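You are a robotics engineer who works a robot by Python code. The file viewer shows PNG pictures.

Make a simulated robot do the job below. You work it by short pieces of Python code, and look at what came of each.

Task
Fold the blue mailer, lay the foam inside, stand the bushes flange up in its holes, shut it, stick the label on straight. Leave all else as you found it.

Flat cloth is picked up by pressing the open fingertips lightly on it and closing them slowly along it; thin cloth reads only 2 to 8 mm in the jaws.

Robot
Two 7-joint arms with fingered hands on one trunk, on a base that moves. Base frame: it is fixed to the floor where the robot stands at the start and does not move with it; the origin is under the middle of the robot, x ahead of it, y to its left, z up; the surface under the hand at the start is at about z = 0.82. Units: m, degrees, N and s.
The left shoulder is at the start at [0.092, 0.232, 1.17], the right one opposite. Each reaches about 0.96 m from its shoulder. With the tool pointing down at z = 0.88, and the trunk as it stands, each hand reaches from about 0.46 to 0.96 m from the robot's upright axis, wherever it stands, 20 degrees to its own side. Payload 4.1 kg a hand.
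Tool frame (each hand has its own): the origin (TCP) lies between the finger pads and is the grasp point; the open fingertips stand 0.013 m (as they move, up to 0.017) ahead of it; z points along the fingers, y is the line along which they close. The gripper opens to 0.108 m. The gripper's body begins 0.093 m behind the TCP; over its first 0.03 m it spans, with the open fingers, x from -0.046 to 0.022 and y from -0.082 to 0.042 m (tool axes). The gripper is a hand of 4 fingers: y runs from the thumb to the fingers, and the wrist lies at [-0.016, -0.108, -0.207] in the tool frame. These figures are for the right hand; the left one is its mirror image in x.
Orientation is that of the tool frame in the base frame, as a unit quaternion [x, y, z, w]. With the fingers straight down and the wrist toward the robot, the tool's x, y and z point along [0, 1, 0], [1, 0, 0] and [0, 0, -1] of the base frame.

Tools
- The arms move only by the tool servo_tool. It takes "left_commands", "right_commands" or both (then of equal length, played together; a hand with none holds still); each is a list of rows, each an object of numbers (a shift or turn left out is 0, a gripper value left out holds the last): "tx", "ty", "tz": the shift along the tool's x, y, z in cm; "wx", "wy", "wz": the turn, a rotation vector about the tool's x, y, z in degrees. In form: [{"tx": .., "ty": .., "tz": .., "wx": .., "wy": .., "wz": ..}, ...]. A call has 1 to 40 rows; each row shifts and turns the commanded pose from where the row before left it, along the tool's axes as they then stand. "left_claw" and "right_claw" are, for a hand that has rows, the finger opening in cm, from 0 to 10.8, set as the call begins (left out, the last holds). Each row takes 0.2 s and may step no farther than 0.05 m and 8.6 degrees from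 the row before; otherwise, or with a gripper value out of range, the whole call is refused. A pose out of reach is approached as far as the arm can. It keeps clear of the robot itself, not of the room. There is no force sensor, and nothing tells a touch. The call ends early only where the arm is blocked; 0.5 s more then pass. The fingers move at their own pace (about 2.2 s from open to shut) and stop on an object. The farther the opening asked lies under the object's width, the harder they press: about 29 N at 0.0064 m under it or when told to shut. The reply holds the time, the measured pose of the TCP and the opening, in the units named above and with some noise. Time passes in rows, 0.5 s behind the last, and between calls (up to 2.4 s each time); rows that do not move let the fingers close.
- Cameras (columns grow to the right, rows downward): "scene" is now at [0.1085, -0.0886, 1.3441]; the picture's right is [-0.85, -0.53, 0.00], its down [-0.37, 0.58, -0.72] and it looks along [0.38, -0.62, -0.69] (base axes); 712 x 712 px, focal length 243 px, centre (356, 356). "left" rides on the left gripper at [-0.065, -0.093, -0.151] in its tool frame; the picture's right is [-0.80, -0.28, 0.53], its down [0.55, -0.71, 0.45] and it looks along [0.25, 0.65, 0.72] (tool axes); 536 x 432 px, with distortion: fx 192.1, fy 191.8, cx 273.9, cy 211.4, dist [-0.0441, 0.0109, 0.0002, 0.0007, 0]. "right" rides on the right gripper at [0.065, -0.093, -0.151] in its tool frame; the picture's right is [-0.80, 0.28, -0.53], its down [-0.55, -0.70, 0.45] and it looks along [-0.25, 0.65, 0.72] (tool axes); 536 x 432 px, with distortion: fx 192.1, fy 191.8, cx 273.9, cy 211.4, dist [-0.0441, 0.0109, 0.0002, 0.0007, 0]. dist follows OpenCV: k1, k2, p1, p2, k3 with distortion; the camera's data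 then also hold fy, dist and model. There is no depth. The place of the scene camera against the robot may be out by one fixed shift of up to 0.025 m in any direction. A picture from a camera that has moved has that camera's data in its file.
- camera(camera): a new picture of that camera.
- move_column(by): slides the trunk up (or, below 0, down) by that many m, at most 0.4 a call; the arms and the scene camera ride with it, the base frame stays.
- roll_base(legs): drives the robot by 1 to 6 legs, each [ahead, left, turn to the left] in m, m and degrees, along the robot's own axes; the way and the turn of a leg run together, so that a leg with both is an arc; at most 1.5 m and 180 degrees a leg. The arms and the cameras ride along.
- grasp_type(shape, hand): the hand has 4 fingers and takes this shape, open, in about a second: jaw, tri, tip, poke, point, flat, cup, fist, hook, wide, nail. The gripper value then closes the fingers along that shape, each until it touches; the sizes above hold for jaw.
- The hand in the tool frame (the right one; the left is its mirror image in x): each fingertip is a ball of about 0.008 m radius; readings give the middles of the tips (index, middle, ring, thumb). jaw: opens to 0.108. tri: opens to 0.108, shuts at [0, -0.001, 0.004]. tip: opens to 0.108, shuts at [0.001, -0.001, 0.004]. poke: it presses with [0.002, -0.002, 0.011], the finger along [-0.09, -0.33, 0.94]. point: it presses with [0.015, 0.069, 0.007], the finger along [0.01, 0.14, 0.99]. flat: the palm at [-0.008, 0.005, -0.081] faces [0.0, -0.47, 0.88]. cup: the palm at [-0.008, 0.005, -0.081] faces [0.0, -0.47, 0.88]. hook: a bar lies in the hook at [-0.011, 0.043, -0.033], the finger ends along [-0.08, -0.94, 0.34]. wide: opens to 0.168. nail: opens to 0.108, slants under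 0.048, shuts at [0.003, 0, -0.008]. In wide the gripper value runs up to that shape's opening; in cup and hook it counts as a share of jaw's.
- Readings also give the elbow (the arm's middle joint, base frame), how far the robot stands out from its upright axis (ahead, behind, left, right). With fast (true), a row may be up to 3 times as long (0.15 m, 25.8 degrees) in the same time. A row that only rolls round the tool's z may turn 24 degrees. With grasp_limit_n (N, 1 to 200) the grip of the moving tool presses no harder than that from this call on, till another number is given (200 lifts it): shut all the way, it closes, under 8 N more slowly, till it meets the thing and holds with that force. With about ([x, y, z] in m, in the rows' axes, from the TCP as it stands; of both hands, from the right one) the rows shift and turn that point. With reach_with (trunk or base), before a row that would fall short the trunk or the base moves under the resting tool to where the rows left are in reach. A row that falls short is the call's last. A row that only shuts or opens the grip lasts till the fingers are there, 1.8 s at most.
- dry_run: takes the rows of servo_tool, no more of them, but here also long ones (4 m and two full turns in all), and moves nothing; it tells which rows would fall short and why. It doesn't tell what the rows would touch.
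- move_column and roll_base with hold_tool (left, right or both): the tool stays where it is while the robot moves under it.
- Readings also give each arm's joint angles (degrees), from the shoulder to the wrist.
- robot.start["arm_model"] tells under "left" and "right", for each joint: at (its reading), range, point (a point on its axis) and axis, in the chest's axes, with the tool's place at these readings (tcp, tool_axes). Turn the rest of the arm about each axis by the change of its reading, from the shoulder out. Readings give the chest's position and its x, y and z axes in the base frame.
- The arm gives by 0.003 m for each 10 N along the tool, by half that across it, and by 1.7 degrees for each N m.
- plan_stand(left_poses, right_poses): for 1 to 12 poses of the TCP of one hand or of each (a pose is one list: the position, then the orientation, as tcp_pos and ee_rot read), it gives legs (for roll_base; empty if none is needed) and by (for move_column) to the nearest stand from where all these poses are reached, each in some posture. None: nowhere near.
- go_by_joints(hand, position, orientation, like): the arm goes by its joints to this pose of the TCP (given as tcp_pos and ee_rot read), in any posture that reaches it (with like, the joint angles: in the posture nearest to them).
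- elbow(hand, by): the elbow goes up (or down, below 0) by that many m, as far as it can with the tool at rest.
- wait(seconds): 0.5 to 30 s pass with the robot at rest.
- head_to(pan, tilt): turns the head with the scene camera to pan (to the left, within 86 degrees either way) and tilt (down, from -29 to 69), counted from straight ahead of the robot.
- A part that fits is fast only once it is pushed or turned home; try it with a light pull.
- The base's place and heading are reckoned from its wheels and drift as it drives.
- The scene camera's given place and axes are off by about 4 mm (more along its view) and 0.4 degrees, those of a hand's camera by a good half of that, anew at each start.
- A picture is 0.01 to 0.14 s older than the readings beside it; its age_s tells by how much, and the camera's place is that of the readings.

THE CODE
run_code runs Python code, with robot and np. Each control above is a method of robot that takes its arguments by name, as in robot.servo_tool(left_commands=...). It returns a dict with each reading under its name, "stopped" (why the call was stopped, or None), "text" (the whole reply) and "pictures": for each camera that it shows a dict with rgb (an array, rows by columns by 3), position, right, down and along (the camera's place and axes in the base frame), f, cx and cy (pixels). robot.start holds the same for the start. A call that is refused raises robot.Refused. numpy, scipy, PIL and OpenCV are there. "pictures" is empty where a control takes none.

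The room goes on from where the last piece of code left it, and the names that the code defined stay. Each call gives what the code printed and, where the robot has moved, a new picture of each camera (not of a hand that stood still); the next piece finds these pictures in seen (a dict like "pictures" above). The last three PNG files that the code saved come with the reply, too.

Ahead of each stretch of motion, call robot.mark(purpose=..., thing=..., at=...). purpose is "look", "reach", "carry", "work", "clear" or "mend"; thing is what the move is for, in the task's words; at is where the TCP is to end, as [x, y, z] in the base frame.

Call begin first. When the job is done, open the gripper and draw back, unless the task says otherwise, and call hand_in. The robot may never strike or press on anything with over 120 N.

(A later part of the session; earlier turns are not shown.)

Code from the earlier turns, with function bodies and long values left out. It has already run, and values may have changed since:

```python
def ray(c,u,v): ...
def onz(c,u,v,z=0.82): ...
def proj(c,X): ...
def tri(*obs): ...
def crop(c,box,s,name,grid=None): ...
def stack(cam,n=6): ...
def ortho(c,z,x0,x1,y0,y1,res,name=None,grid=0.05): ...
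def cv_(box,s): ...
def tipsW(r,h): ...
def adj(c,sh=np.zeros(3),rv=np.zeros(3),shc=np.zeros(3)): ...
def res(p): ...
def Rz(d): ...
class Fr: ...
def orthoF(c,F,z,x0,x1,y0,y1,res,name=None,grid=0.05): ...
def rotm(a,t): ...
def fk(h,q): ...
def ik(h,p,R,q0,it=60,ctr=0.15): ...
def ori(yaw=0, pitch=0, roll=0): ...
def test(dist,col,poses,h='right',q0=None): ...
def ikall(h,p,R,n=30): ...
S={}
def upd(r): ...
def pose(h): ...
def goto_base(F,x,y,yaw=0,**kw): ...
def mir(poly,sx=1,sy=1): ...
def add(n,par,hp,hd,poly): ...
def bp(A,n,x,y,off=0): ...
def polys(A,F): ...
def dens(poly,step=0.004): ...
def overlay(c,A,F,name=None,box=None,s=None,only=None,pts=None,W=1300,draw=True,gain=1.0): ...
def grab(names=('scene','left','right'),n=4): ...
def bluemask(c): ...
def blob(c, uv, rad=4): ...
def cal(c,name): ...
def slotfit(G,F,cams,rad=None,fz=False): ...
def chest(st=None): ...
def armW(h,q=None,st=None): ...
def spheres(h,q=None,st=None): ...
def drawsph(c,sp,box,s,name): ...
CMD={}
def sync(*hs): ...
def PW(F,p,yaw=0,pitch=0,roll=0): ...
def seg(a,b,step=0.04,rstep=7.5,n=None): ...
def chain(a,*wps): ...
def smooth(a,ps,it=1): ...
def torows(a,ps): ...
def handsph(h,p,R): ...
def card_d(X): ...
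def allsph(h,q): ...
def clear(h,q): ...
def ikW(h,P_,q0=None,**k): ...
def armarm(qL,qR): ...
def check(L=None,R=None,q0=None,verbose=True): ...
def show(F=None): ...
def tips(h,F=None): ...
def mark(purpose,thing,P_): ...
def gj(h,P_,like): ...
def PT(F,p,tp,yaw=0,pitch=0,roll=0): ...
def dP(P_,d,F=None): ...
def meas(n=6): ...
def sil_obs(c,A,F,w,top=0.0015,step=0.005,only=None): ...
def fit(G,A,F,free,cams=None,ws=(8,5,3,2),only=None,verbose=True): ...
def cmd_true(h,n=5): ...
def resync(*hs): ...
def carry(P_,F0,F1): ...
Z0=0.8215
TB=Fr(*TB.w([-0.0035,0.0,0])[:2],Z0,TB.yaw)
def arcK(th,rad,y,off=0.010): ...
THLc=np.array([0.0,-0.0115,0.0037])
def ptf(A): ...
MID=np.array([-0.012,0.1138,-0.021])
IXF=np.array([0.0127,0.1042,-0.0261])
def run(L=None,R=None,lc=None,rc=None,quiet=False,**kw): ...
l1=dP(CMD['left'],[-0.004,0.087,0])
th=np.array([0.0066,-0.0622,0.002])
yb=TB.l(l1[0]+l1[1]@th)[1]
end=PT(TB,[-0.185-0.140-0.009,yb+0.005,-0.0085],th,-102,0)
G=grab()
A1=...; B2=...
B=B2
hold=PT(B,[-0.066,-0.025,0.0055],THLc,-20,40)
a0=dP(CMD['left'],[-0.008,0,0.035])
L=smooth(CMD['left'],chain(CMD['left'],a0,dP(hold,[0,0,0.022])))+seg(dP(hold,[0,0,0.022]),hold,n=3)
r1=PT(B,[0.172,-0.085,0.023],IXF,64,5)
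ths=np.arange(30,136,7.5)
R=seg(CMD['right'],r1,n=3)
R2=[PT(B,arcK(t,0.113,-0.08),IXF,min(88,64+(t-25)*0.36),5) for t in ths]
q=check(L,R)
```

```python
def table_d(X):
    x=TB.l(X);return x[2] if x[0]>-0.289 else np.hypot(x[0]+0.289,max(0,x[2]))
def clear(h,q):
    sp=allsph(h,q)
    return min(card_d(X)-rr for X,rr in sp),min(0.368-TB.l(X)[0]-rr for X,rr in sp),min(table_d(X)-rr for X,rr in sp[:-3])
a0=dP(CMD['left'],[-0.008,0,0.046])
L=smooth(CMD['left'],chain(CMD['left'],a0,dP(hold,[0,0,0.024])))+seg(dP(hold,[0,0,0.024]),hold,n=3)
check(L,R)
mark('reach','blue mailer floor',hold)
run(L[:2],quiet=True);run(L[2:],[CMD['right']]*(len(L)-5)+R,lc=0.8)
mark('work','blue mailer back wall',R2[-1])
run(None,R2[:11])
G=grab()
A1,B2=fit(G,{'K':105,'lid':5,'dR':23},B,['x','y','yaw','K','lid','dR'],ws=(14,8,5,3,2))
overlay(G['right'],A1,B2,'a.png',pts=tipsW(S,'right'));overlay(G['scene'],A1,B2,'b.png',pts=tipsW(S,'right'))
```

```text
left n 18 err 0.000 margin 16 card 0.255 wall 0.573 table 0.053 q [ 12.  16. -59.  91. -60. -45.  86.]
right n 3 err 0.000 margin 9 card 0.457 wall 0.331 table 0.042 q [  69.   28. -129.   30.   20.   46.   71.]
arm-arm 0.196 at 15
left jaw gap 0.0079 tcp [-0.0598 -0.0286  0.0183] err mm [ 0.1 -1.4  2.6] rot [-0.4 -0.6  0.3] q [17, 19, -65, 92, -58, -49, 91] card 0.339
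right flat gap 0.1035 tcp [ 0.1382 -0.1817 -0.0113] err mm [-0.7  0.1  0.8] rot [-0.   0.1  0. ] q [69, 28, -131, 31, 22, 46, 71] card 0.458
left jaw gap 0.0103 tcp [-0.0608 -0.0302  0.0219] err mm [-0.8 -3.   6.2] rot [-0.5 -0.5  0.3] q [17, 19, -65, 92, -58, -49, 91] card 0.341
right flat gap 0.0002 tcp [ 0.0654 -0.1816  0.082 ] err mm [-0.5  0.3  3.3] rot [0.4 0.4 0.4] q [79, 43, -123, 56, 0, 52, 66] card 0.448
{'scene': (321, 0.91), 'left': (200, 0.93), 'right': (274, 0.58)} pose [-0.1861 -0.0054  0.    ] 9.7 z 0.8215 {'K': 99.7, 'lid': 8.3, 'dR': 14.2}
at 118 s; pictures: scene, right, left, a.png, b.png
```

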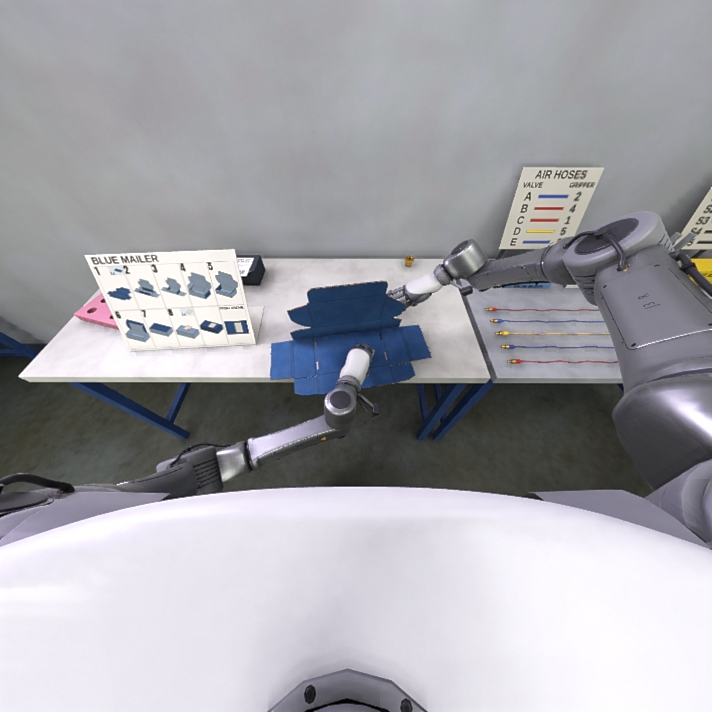

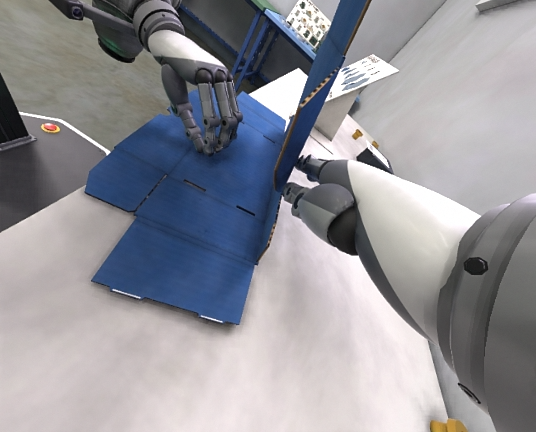

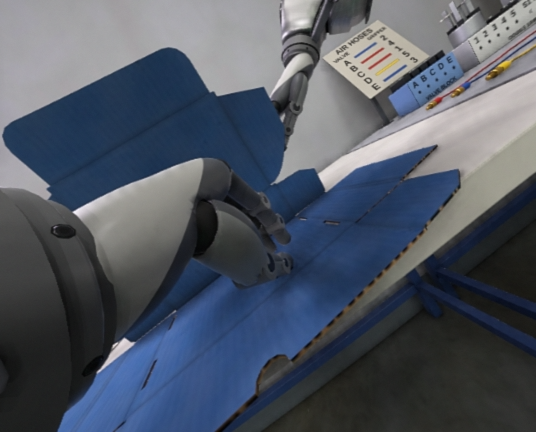

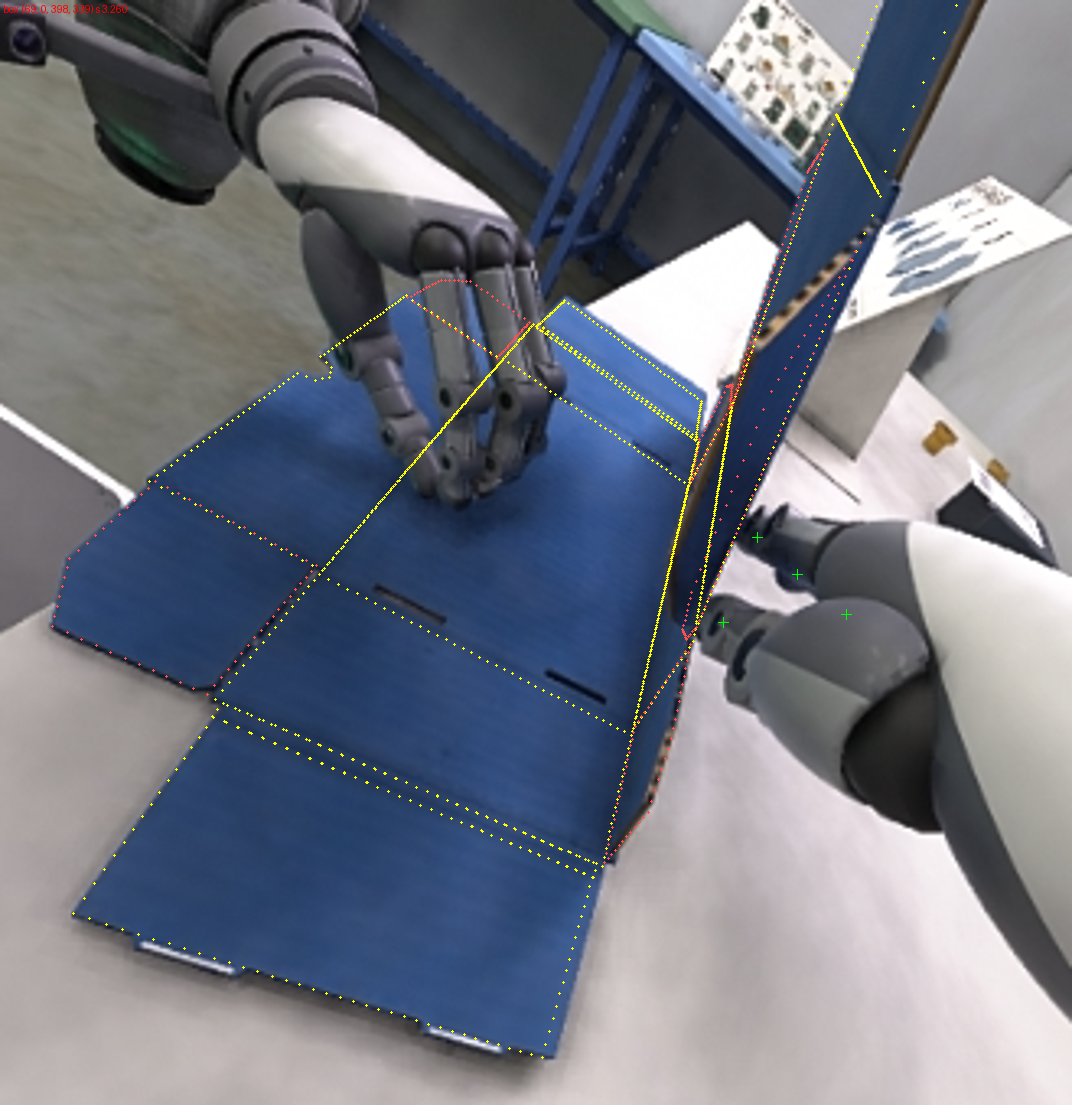

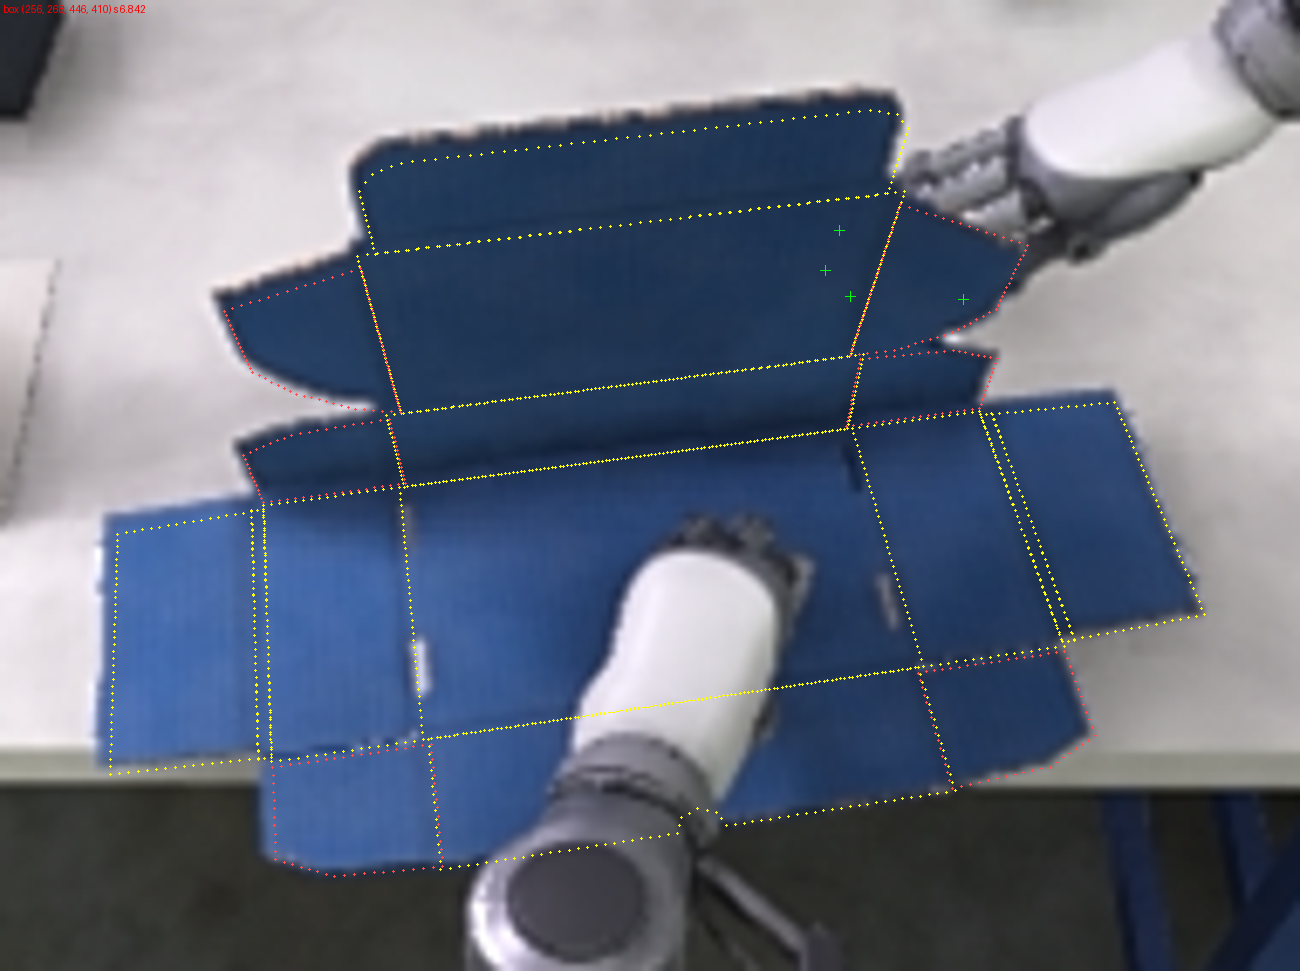

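```python
EDGE=-0.0763
for fr in (['x','y','yaw','K','lid','dR','tilt','F'],):
    A2,B3=fit(G,{'K':96,'lid':5,'dR':23,'tilt':3,'F':3},B2,fr,ws=(8,5,3,2))
    A2,B3=fit(G,A2,B3,fr+['z','oL','oR'],ws=(3,2))
overlay(G['right'],A2,B3,'a.png',pts=tipsW(S,'right'));overlay(G['scene'],A2,B3,'b.png',pts=tipsW(S,'right'));overlay(G['left'],A2,B3,'c.png',pts=tipsW(S,'left'),gain=1.5)
print(tips('right',B3),tips('left',B3),S['chest position'],S['robot x, y, heading'])
```

```text
{'scene': (320, 0.8), 'left': (255, 0.5), 'right': (268, 0.72)} pose [-0.1866 -0.0054  0.    ] 9.7 z 0.8215 {'K': 100.0, 'lid': 4.4, 'dR': 23.2, 'tilt': 1.9, 'F': -0.5}
{'scene': (325, 0.77), 'left': (253, 0.43), 'right': (272, 0.78)} pose [-0.1868 -0.0052 -0.002 ] 9.69 z 0.8195 {'K': 99.0, 'lid': 5.4, 'dR': 22.3, 'tilt': 2.0, 'F': 1.5, 'oL': 1.5, 'oR': 1.1}
[[ 0.0585 -0.1051  0.1204]
 [ 0.0839 -0.0995  0.1139]
 [ 0.1056 -0.1109  0.1179]
 [ 0.0497 -0.1577  0.118 ]] [[-0.0473 -0.0592  0.027 ]
 [-0.0403 -0.042   0.0279]
 [-0.0348 -0.026   0.0316]
 [-0.0621 -0.0448  0.0137]] [-0.3325, -0.4212, 1.2962] [-0.3397, -0.4212, -14.6]
at 118 s; pictures: a.png, b.png, c.png
```

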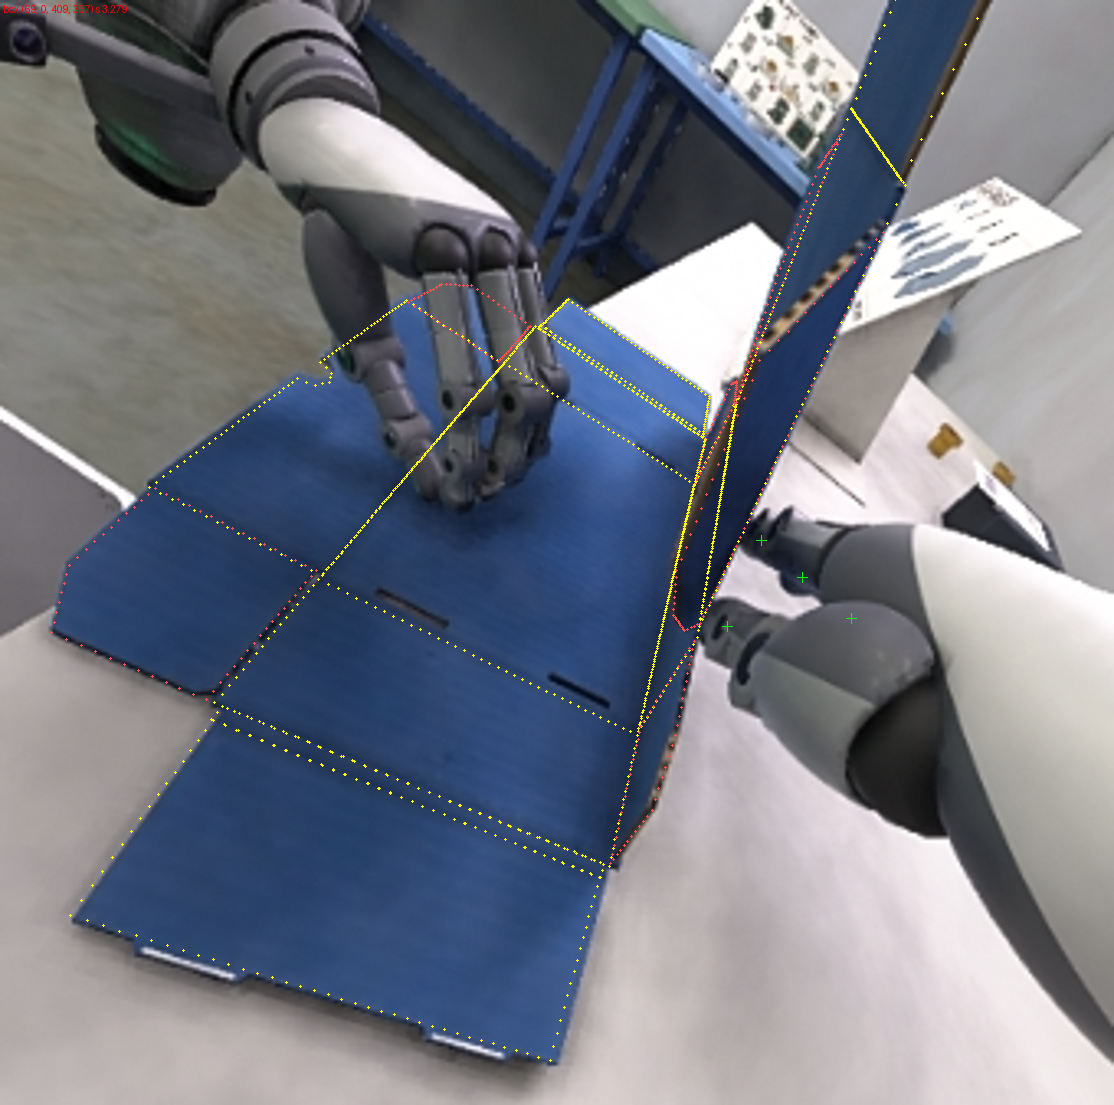

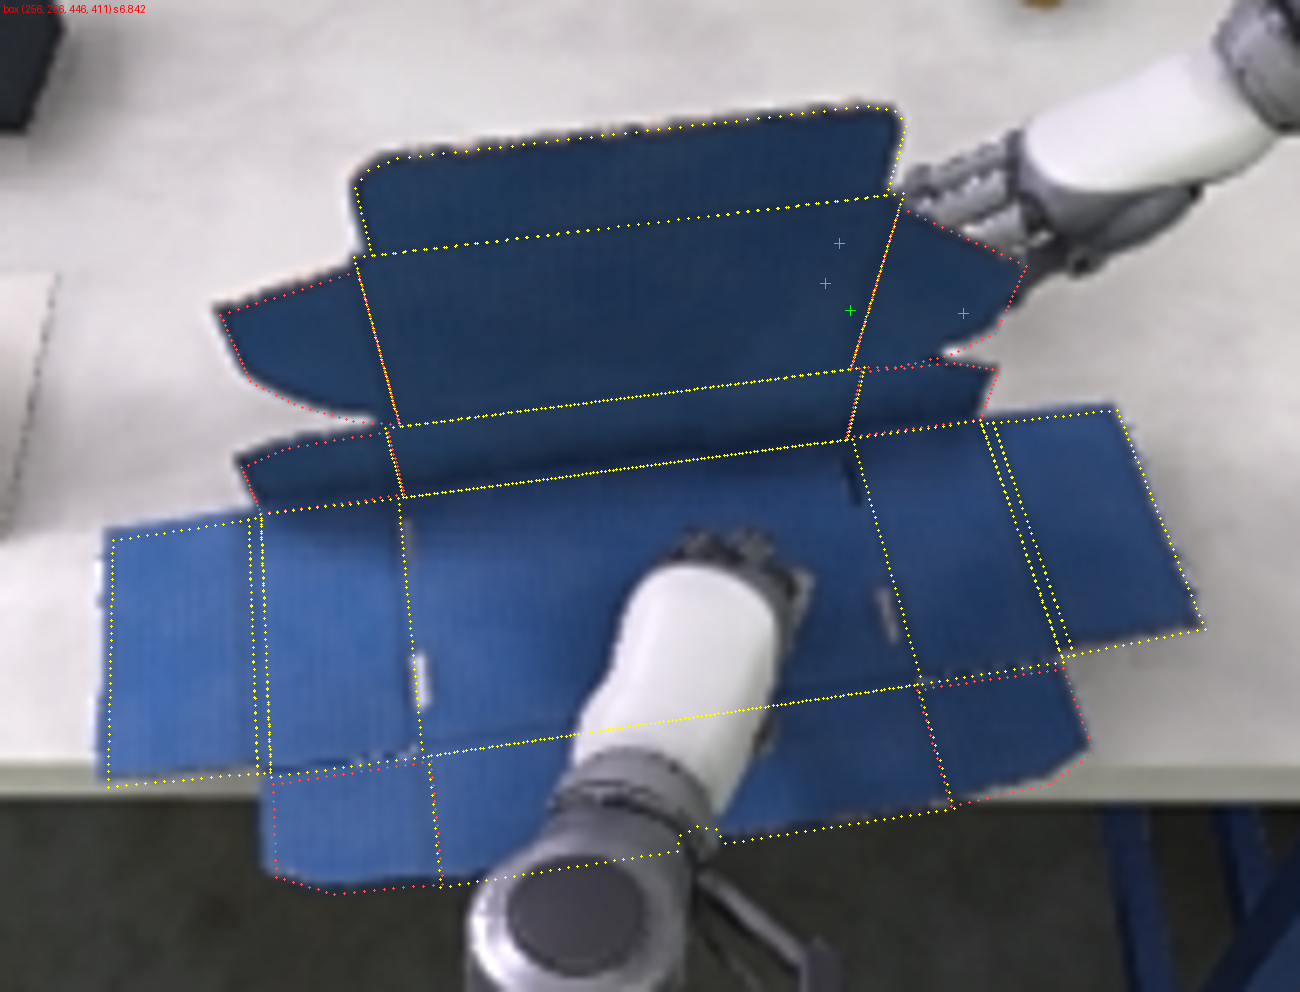

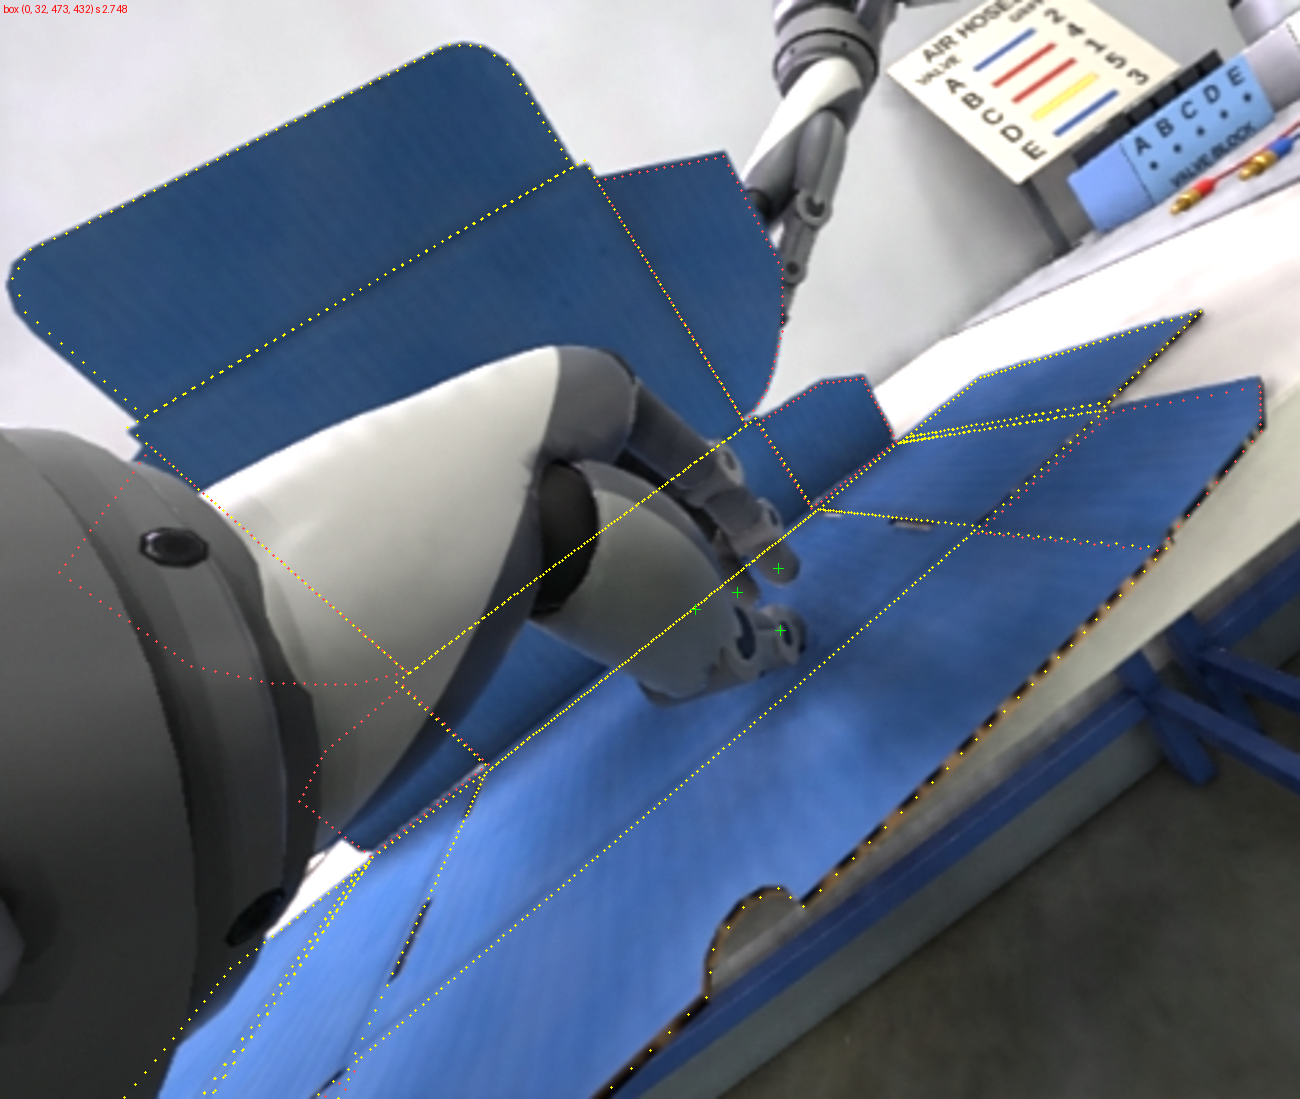

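```python
B=Fr(*B3.o[:2],Z0,B3.yaw)
def onplane(c,uv,F,axis,val):
    o=F.l(c['position']);d=F.R.T@ray(c,*uv);return o+d*(val-o[axis])/d[axis]
cR_=G['right'];Rl=pose('left')
for nm,px,y in[('ringMCP',(535,250),-0.012),('ringPIP',(565,380),-0.02),('back',(455,175),-0.02),('back2',(370,110),0.0),('midMCP',(512,232),-0.03)]:
    X=onplane(cR_,(65+px[0]/3.279,px[1]/3.279),B,1,y);print(nm,X,'lid angle',np.degrees(np.arctan2(X[2],X[0]-0.0763)).round(),'tool',Rl[1].T@(B.w(X)-Rl[0]))
```

```text
ringMCP [-0.069  -0.012   0.1158] lid angle 141.0 tool [ 0.0251  0.0401 -0.0893]
ringPIP [-0.0352 -0.02    0.0797] lid angle 144.0 tool [ 0.0326  0.0425 -0.0399]
back [-0.1035 -0.02    0.1236] lid angle 146.0 tool [ 0.0029  0.0241 -0.1132]
back2 [-0.145   0.      0.1169] lid angle 152.0 tool [ 0.0031 -0.0152 -0.1381]
midMCP [-0.0758 -0.03    0.1228] lid angle 141.0 tool [ 0.0059  0.0459 -0.0936]
at 118 s; pictures: none, as the robot has not moved
```

```python
R=[PT(B,arcK(t,0.115,y),IXF,yw,5) for t,y,yw in[(106,-0.098,84),(112,-0.092,85),(118,-0.086,86),(124,-0.083,86),(130,-0.08,86),(135,-0.08,86)]]
check(None,R);run(None,R)
G=grab()
A1,B2=fit(G,{'K':130,'lid':5,'dR':23,'tilt':1},B,['x','y','yaw','K','lid','tilt'],ws=(14,8,5,3,2))
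overlay(G['right'],A1,B2,'a.png',pts=tipsW(S,'right'));overlay(G['scene'],A1,B2,'b.png',pts=tipsW(S,'right'))
```

```text
right n 6 err 0.000 margin 27 card 0.430 wall 0.390 table 0.108 q [  73.   47. -111.   66.  -15.   46.   70.]
arm-arm 0.083 at 5
left jaw gap 0.0096 tcp [-0.0551 -0.0468  0.0216] err mm [-1.1 -2.8  5.9] rot [-0.5 -0.5  0.3] q [17, 19, -65, 92, -58, -49, 91] card 0.340
right flat gap 0.1036 tcp [ 0.0061 -0.1824  0.0577] err mm [-1.5 -0.2  2.4] rot [-0.1  0.4 -0. ] q [78, 46, -121, 68, -4, 44, 64] card 0.432
{'scene': (473, 0.39), 'left': (160, 0.65), 'right': (255, 0.58)} pose [-0.1846 -0.0046  0.    ] 9.52 z 0.8215 {'K': 131.2, 'lid': 6.1, 'dR': 23.0, 'tilt': -0.2}
at 120 s; pictures: scene, right, a.png, b.png
```

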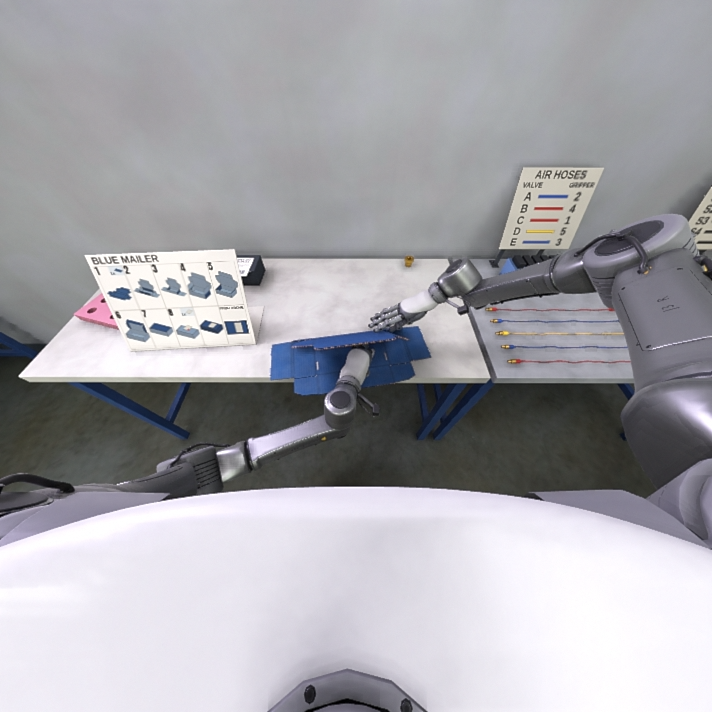

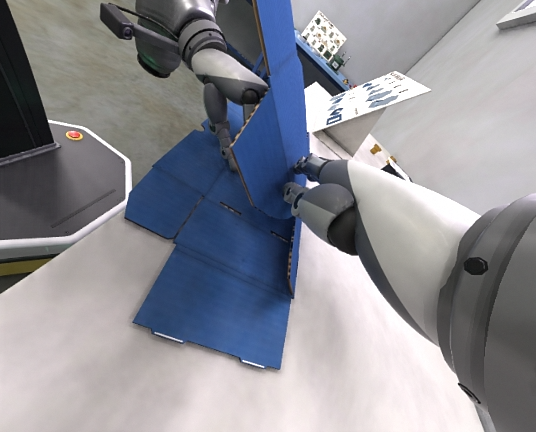

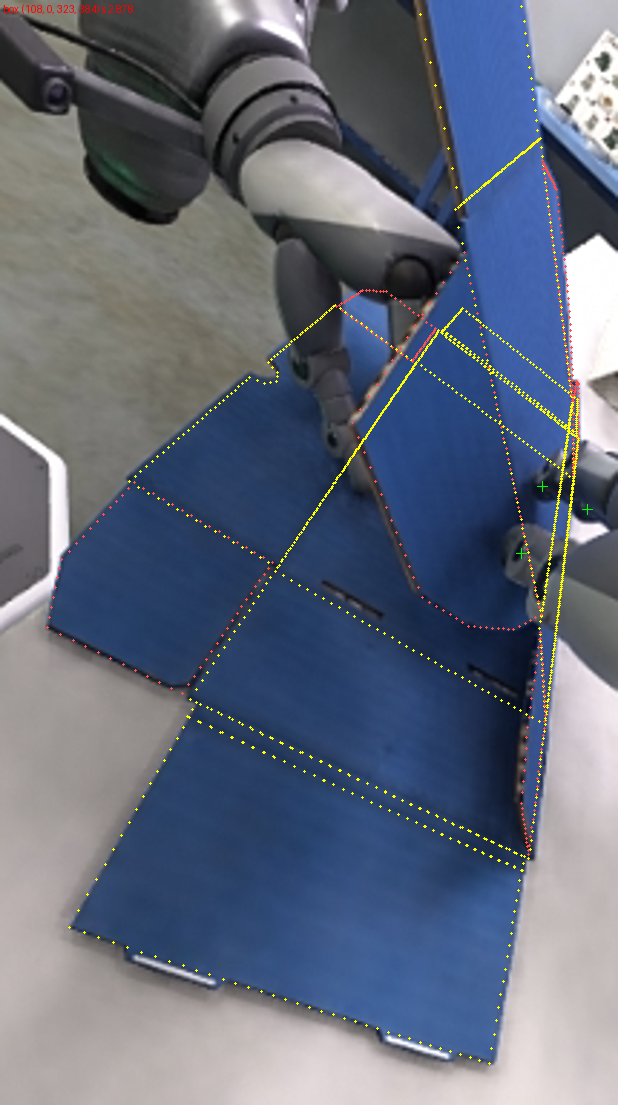

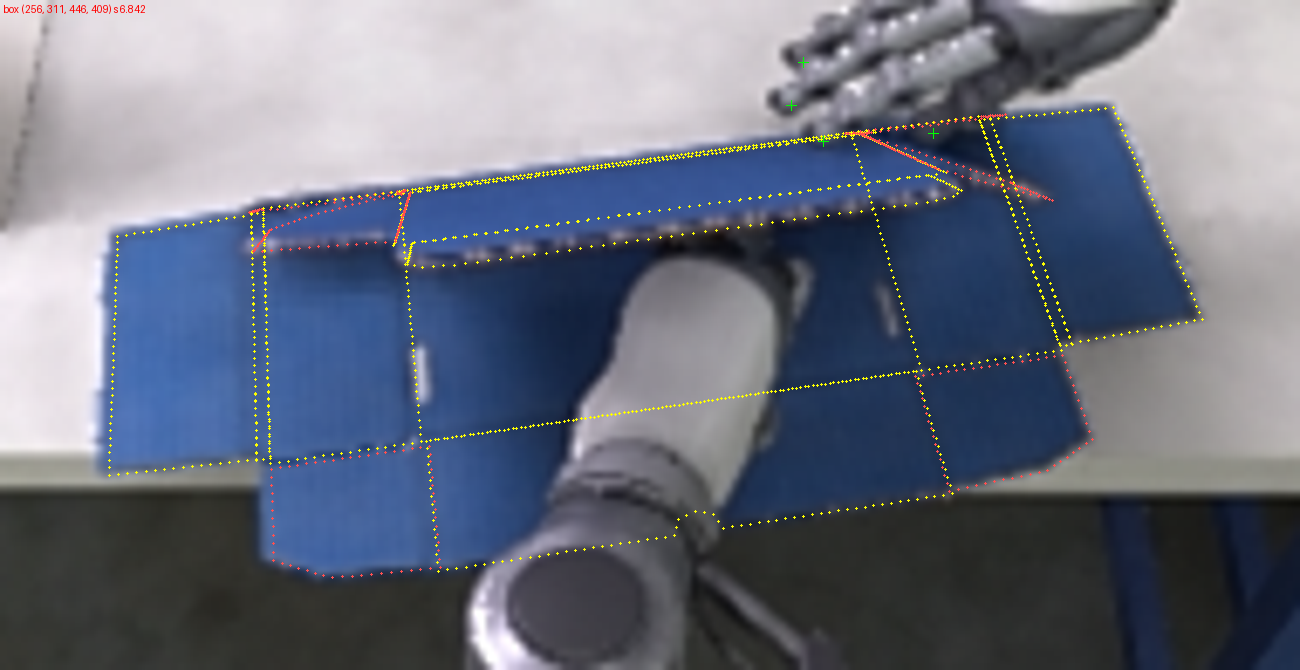

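```python
B=B2
R=[PT(B,arcK(t,0.115,-0.088),IXF,min(86,86-(100-t)*0.3),5) for t in (125,113,101,90,80,70)]
mark('clear','blue mailer back wall',R[-1])
run(None,R)
G=grab()
A1,B2=fit(G,{'K':80,'lid':2,'dR':23},B,['x','y','yaw','K','lid','dR'],ws=(14,8,5,3,2))
overlay(G['right'],A1,B2,'a.png',pts=tipsW(S,'right'));print(tips('right'))
```

```text
left jaw gap 0.0086 tcp [-0.0575 -0.047   0.0216] err mm [-1.4 -2.7  5.9] rot [-0.5 -0.5  0.3] q [17, 19, -65, 92, -58, -49, 91] card 0.340
right flat gap 0.0 tcp [ 0.114  -0.1895  0.0739] err mm [-0.6  0.3  2.3] rot [-0.   0.6 -0. ] q [76, 32, -123, 35, 4, 59, 71] card 0.423
{'scene': (357, 0.74), 'left': (253, 0.49), 'right': (317, 0.53)} pose [-0.1878 -0.0053  0.    ] 9.74 z 0.8215 {'K': 72.1, 'lid': 3.7, 'dR': 24.4}
[[ 0.1246 -0.0873  0.1092]
 [ 0.1509 -0.0835  0.1046]
 [ 0.1714 -0.097   0.1085]
 [ 0.1113 -0.1382  0.1084]]
at 122 s; pictures: scene, right, a.png
```

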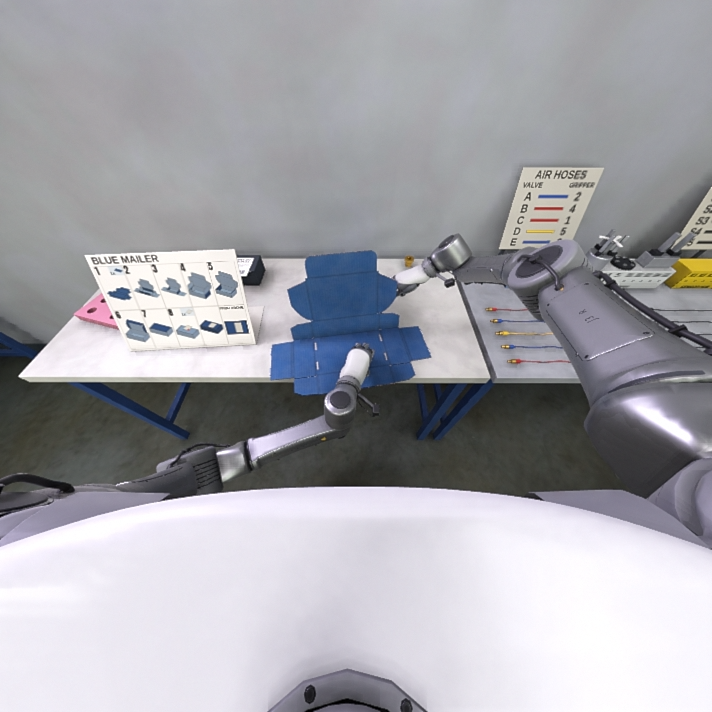

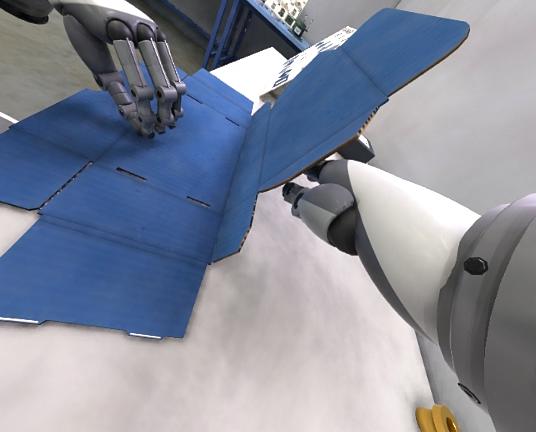

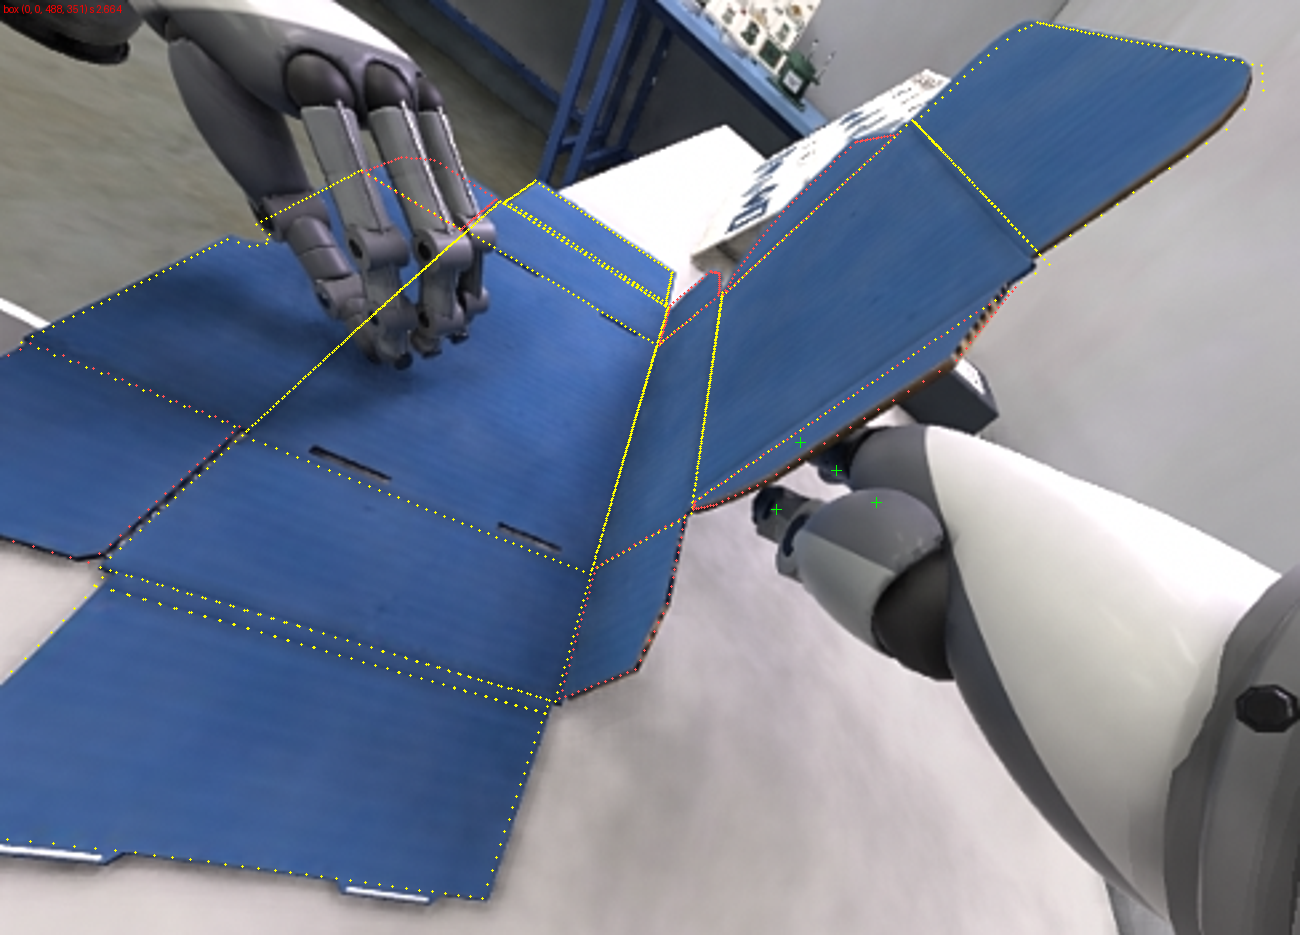

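```python
R=[PT(B,arcK(t,0.112,y),IXF,yw,5) for t,y,yw in [(61,-0.092,73),(52,-0.098,69),(43,-0.104,66),(35,-0.11,63)]]
run(None,R)
G=grab()
A1,B2=fit(G,{'K':60,'lid':2,'dR':23},B,['x','y','yaw','K','lid','dR'],ws=(14,8,5,3,2))
overlay(G['right'],A1,B2,'a.png',pts=tipsW(S,'right'));print(tips('right'))
```

```text
left jaw gap 0.0106 tcp [-0.0571 -0.0464  0.0209] err mm [-0.9 -2.   5.2] rot [-0.5 -0.5  0.3] q [17, 19, -65, 92, -58, -49, 91] card 0.341
right flat gap 0.0 tcp [ 0.1382 -0.2047  0.0228] err mm [-0.8  1.5 -0.2] rot [ 0.5  0.4 -0.1] q [70, 26, -127, 24, 13, 53, 76] card 0.444
{'scene': (369, 0.36), 'left': (174, 0.91), 'right': (228, 0.41)} pose [-0.1845 -0.0039  0.    ] 9.68 z 0.8215 {'K': 55.0, 'lid': 0.4, 'dR': 22.7}
[[ 0.1736 -0.1088  0.0574]
 [ 0.1996 -0.1106  0.0527]
 [ 0.2163 -0.1286  0.0567]
 [ 0.148  -0.154   0.0568]]
at 123 s; pictures: scene, right, a.png
```

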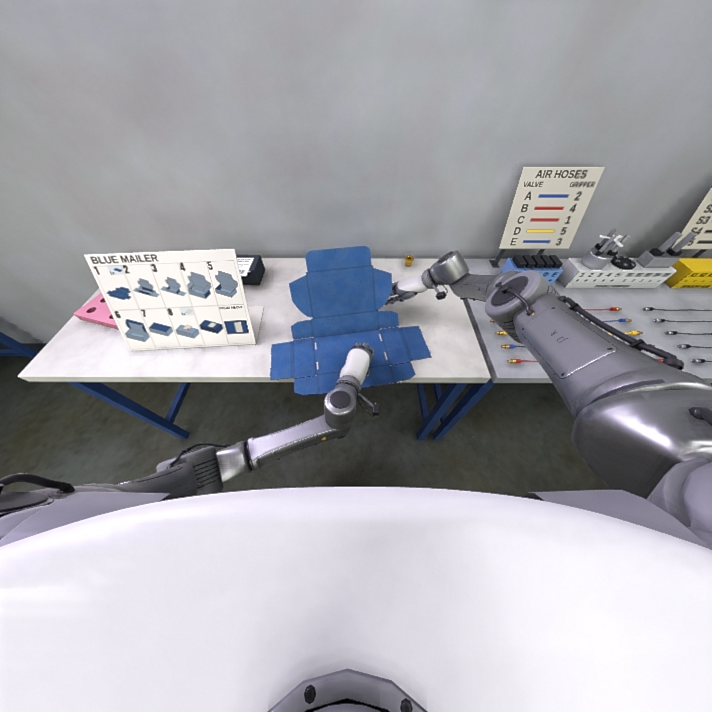

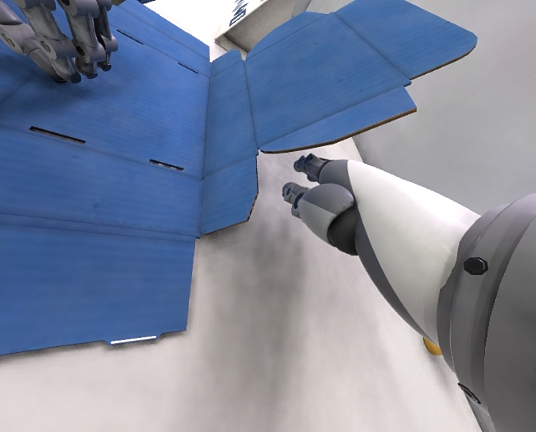

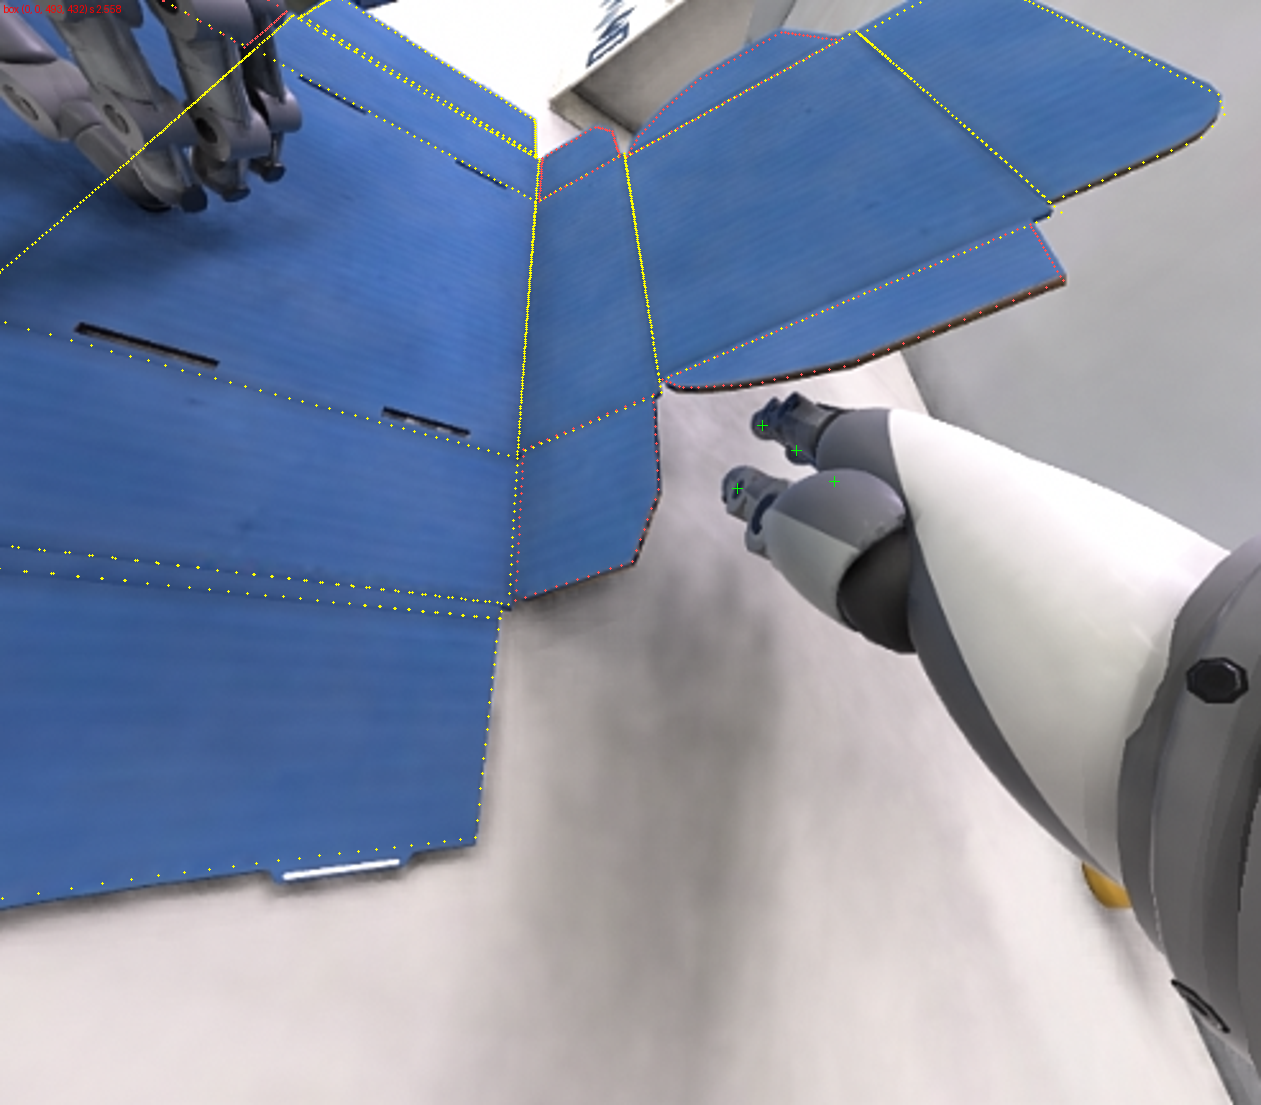

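```python
B=B2;A=dict(A1)
MIDL=MID*[-1,1,1];IXFL=IXF*[-1,1,1];THF=np.array([0.0139,0.0526,-0.0305]);THFL=THF*[-1,1,1];RGF=np.array([-0.035,0.1056,-0.0258]);RGFL=RGF*[-1,1,1]
for yaw,pit in((-30,15),(-45,15),(-55,15),(-45,20)):
    hold=PT(B,[-0.090,-0.035,0.0095],MIDL,yaw,pit)
    L=chain(CMD['left'],dP(CMD['left'],[-0.02,0,0.04]),dP(hold,[0,0,0.03]),hold);check(L)
    print(yaw,pit,[B.l(hold[0]+hold[1]@t).round(3).tolist() for t in(IXFL,RGFL,THFL)],robot.dry_run(left_commands=torows(CMD['left'],L))['text'][:150])
```

```text
left n 7 err 0.000 margin 28 card 0.349 wall 0.583 table 0.045 q [  8.  24. -71. 110. -31. -62.  65.]
arm-arm 0.206 at 0
-30 15 [[-0.112, -0.051, 0.012], [-0.086, -0.01, 0.012], [-0.156, -0.027, 0.003]] every row is in reach
left fingertips at the last pose, as now bent (base frame): [[0.079, -0.55, 0.78], [0.088, -0.535, 0.781], [0.099, -0.52, 0.785]
left n 8 err 0.000 margin 25 card 0.328 wall 0.583 table 0.037 q [ 16.  35. -74. 113. -21. -49.  62.]
arm-arm 0.206 at 0
-45 15 [[-0.115, -0.045, 0.012], [-0.08, -0.012, 0.012], [-0.152, -0.01, 0.003]] every row is in reach
left fingertips at the last pose, as now bent (base frame): [[0.091, -0.529, 0.78], [0.105, -0.517, 0.781], [0.118, -0.505, 0.78
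left n 9 err 0.000 margin 26 card 0.303 wall 0.583 table 0.031 q [ 22.  42. -78. 113. -15. -38.  60.]
arm-arm 0.206 at 0
-55 15 [[-0.116, -0.04, 0.012], [-0.076, -0.014, 0.012], [-0.147, 0.001, 0.003]] every row is in reach
left fingertips at the last pose, as now bent (base frame): [[0.103, -0.517, 0.78], [0.118, -0.507, 0.781], [0.133, -0.498, 0.78
left n 7 err 0.000 margin 30 card 0.326 wall 0.583 table 0.034 q [ 13.  35. -74. 109. -30. -42.  68.]
arm-arm 0.206 at 0
-45 20 [[-0.115, -0.045, 0.011], [-0.08, -0.012, 0.011], [-0.151, -0.01, -0.003]] every row is in reach
left fingertips at the last pose, as now bent (base frame): [[0.095, -0.533, 0.772], [0.108, -0.52, 0.773], [0.121, -0.509, 0.77
at 123 s; pictures: scene
```

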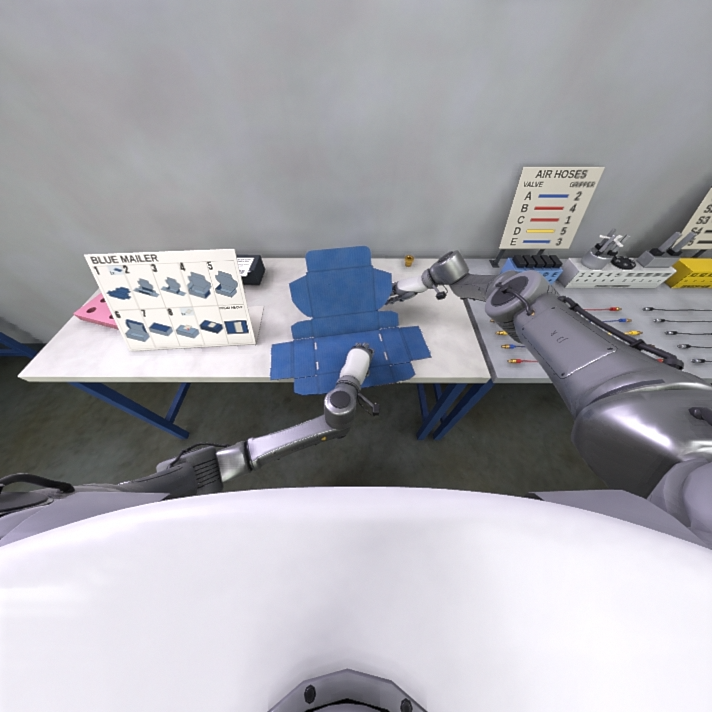

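```python
hold=PT(B,[-0.089,-0.045,0.0068],MIDL,-35,17)
hv=dP(hold,[-0.004,0,0.026])
L=chain(CMD['left'],dP(CMD['left'],[-0.01,0,0.03]),dP(hold,[0.0,0,0.09]))
check(L+seg(L[-1],hv))
mark('reach','blue mailer front wall',hold)
run(smooth(CMD['left'],L),quiet=True)
r=upd(robot.grasp_type(shape='flat',hand='left'));resync('left')
run(seg(CMD['left'],hv,n=4)+seg(hv,dP(hold,[-0.003,0,0.008]),n=2)+seg(dP(hold,[-0.003,0,0.008]),hold,n=2))
print(tips('left'),S['left_fingertips'])
G=grab()
A1,B2=fit(G,A,B,['x','y','yaw','K','lid'],ws=(5,3,2))
overlay(G['right'],A1,B2,'a.png',pts=tipsW(S,'left'));overlay(G['left'],A1,B2,'b.png',pts=tipsW(S,'left'),gain=1.5)
```

```text
left n 7 err 0.000 margin 20 card 0.351 wall 0.583 table 0.059 q [ 10.  26. -71. 114. -29. -60.  63.]
arm-arm 0.205 at 0
left flat gap 0.0001 tcp [-0.1807  0.0033 -0.0448] err mm [-0.7 -0.7  1.8] rot [ 0.2  0.3 -0.2] q [11, 27, -74, 109, -31, -57, 68] card 0.352
right flat gap 0.0 tcp [ 0.1374 -0.2071  0.0232] err mm [-0.8  0.2  0.2] rot [ 0.5  0.4 -0.1] q [70, 26, -127, 24, 13, 53, 76] card 0.445
[[-0.1126 -0.0607  0.0104]
 [-0.0899 -0.0476  0.0101]
 [-0.0847 -0.0219  0.011 ]
 [-0.1541 -0.0332 -0.0001]] [[-0.0135, 0.1045, -0.0262], [0.0102, 0.1151, -0.0226], [0.0343, 0.1054, -0.0263], [-0.0146, 0.0538, -0.0306]]
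{'scene': (365, 0.42), 'left': (225, 0.49), 'right': (223, 0.38)} pose [-0.1844 -0.0039  0.    ] 9.69 z 0.8215 {'K': 55.1, 'lid': 0.2, 'dR': 22.7}
at 128 s; pictures: scene, left, a.png, b.png
```

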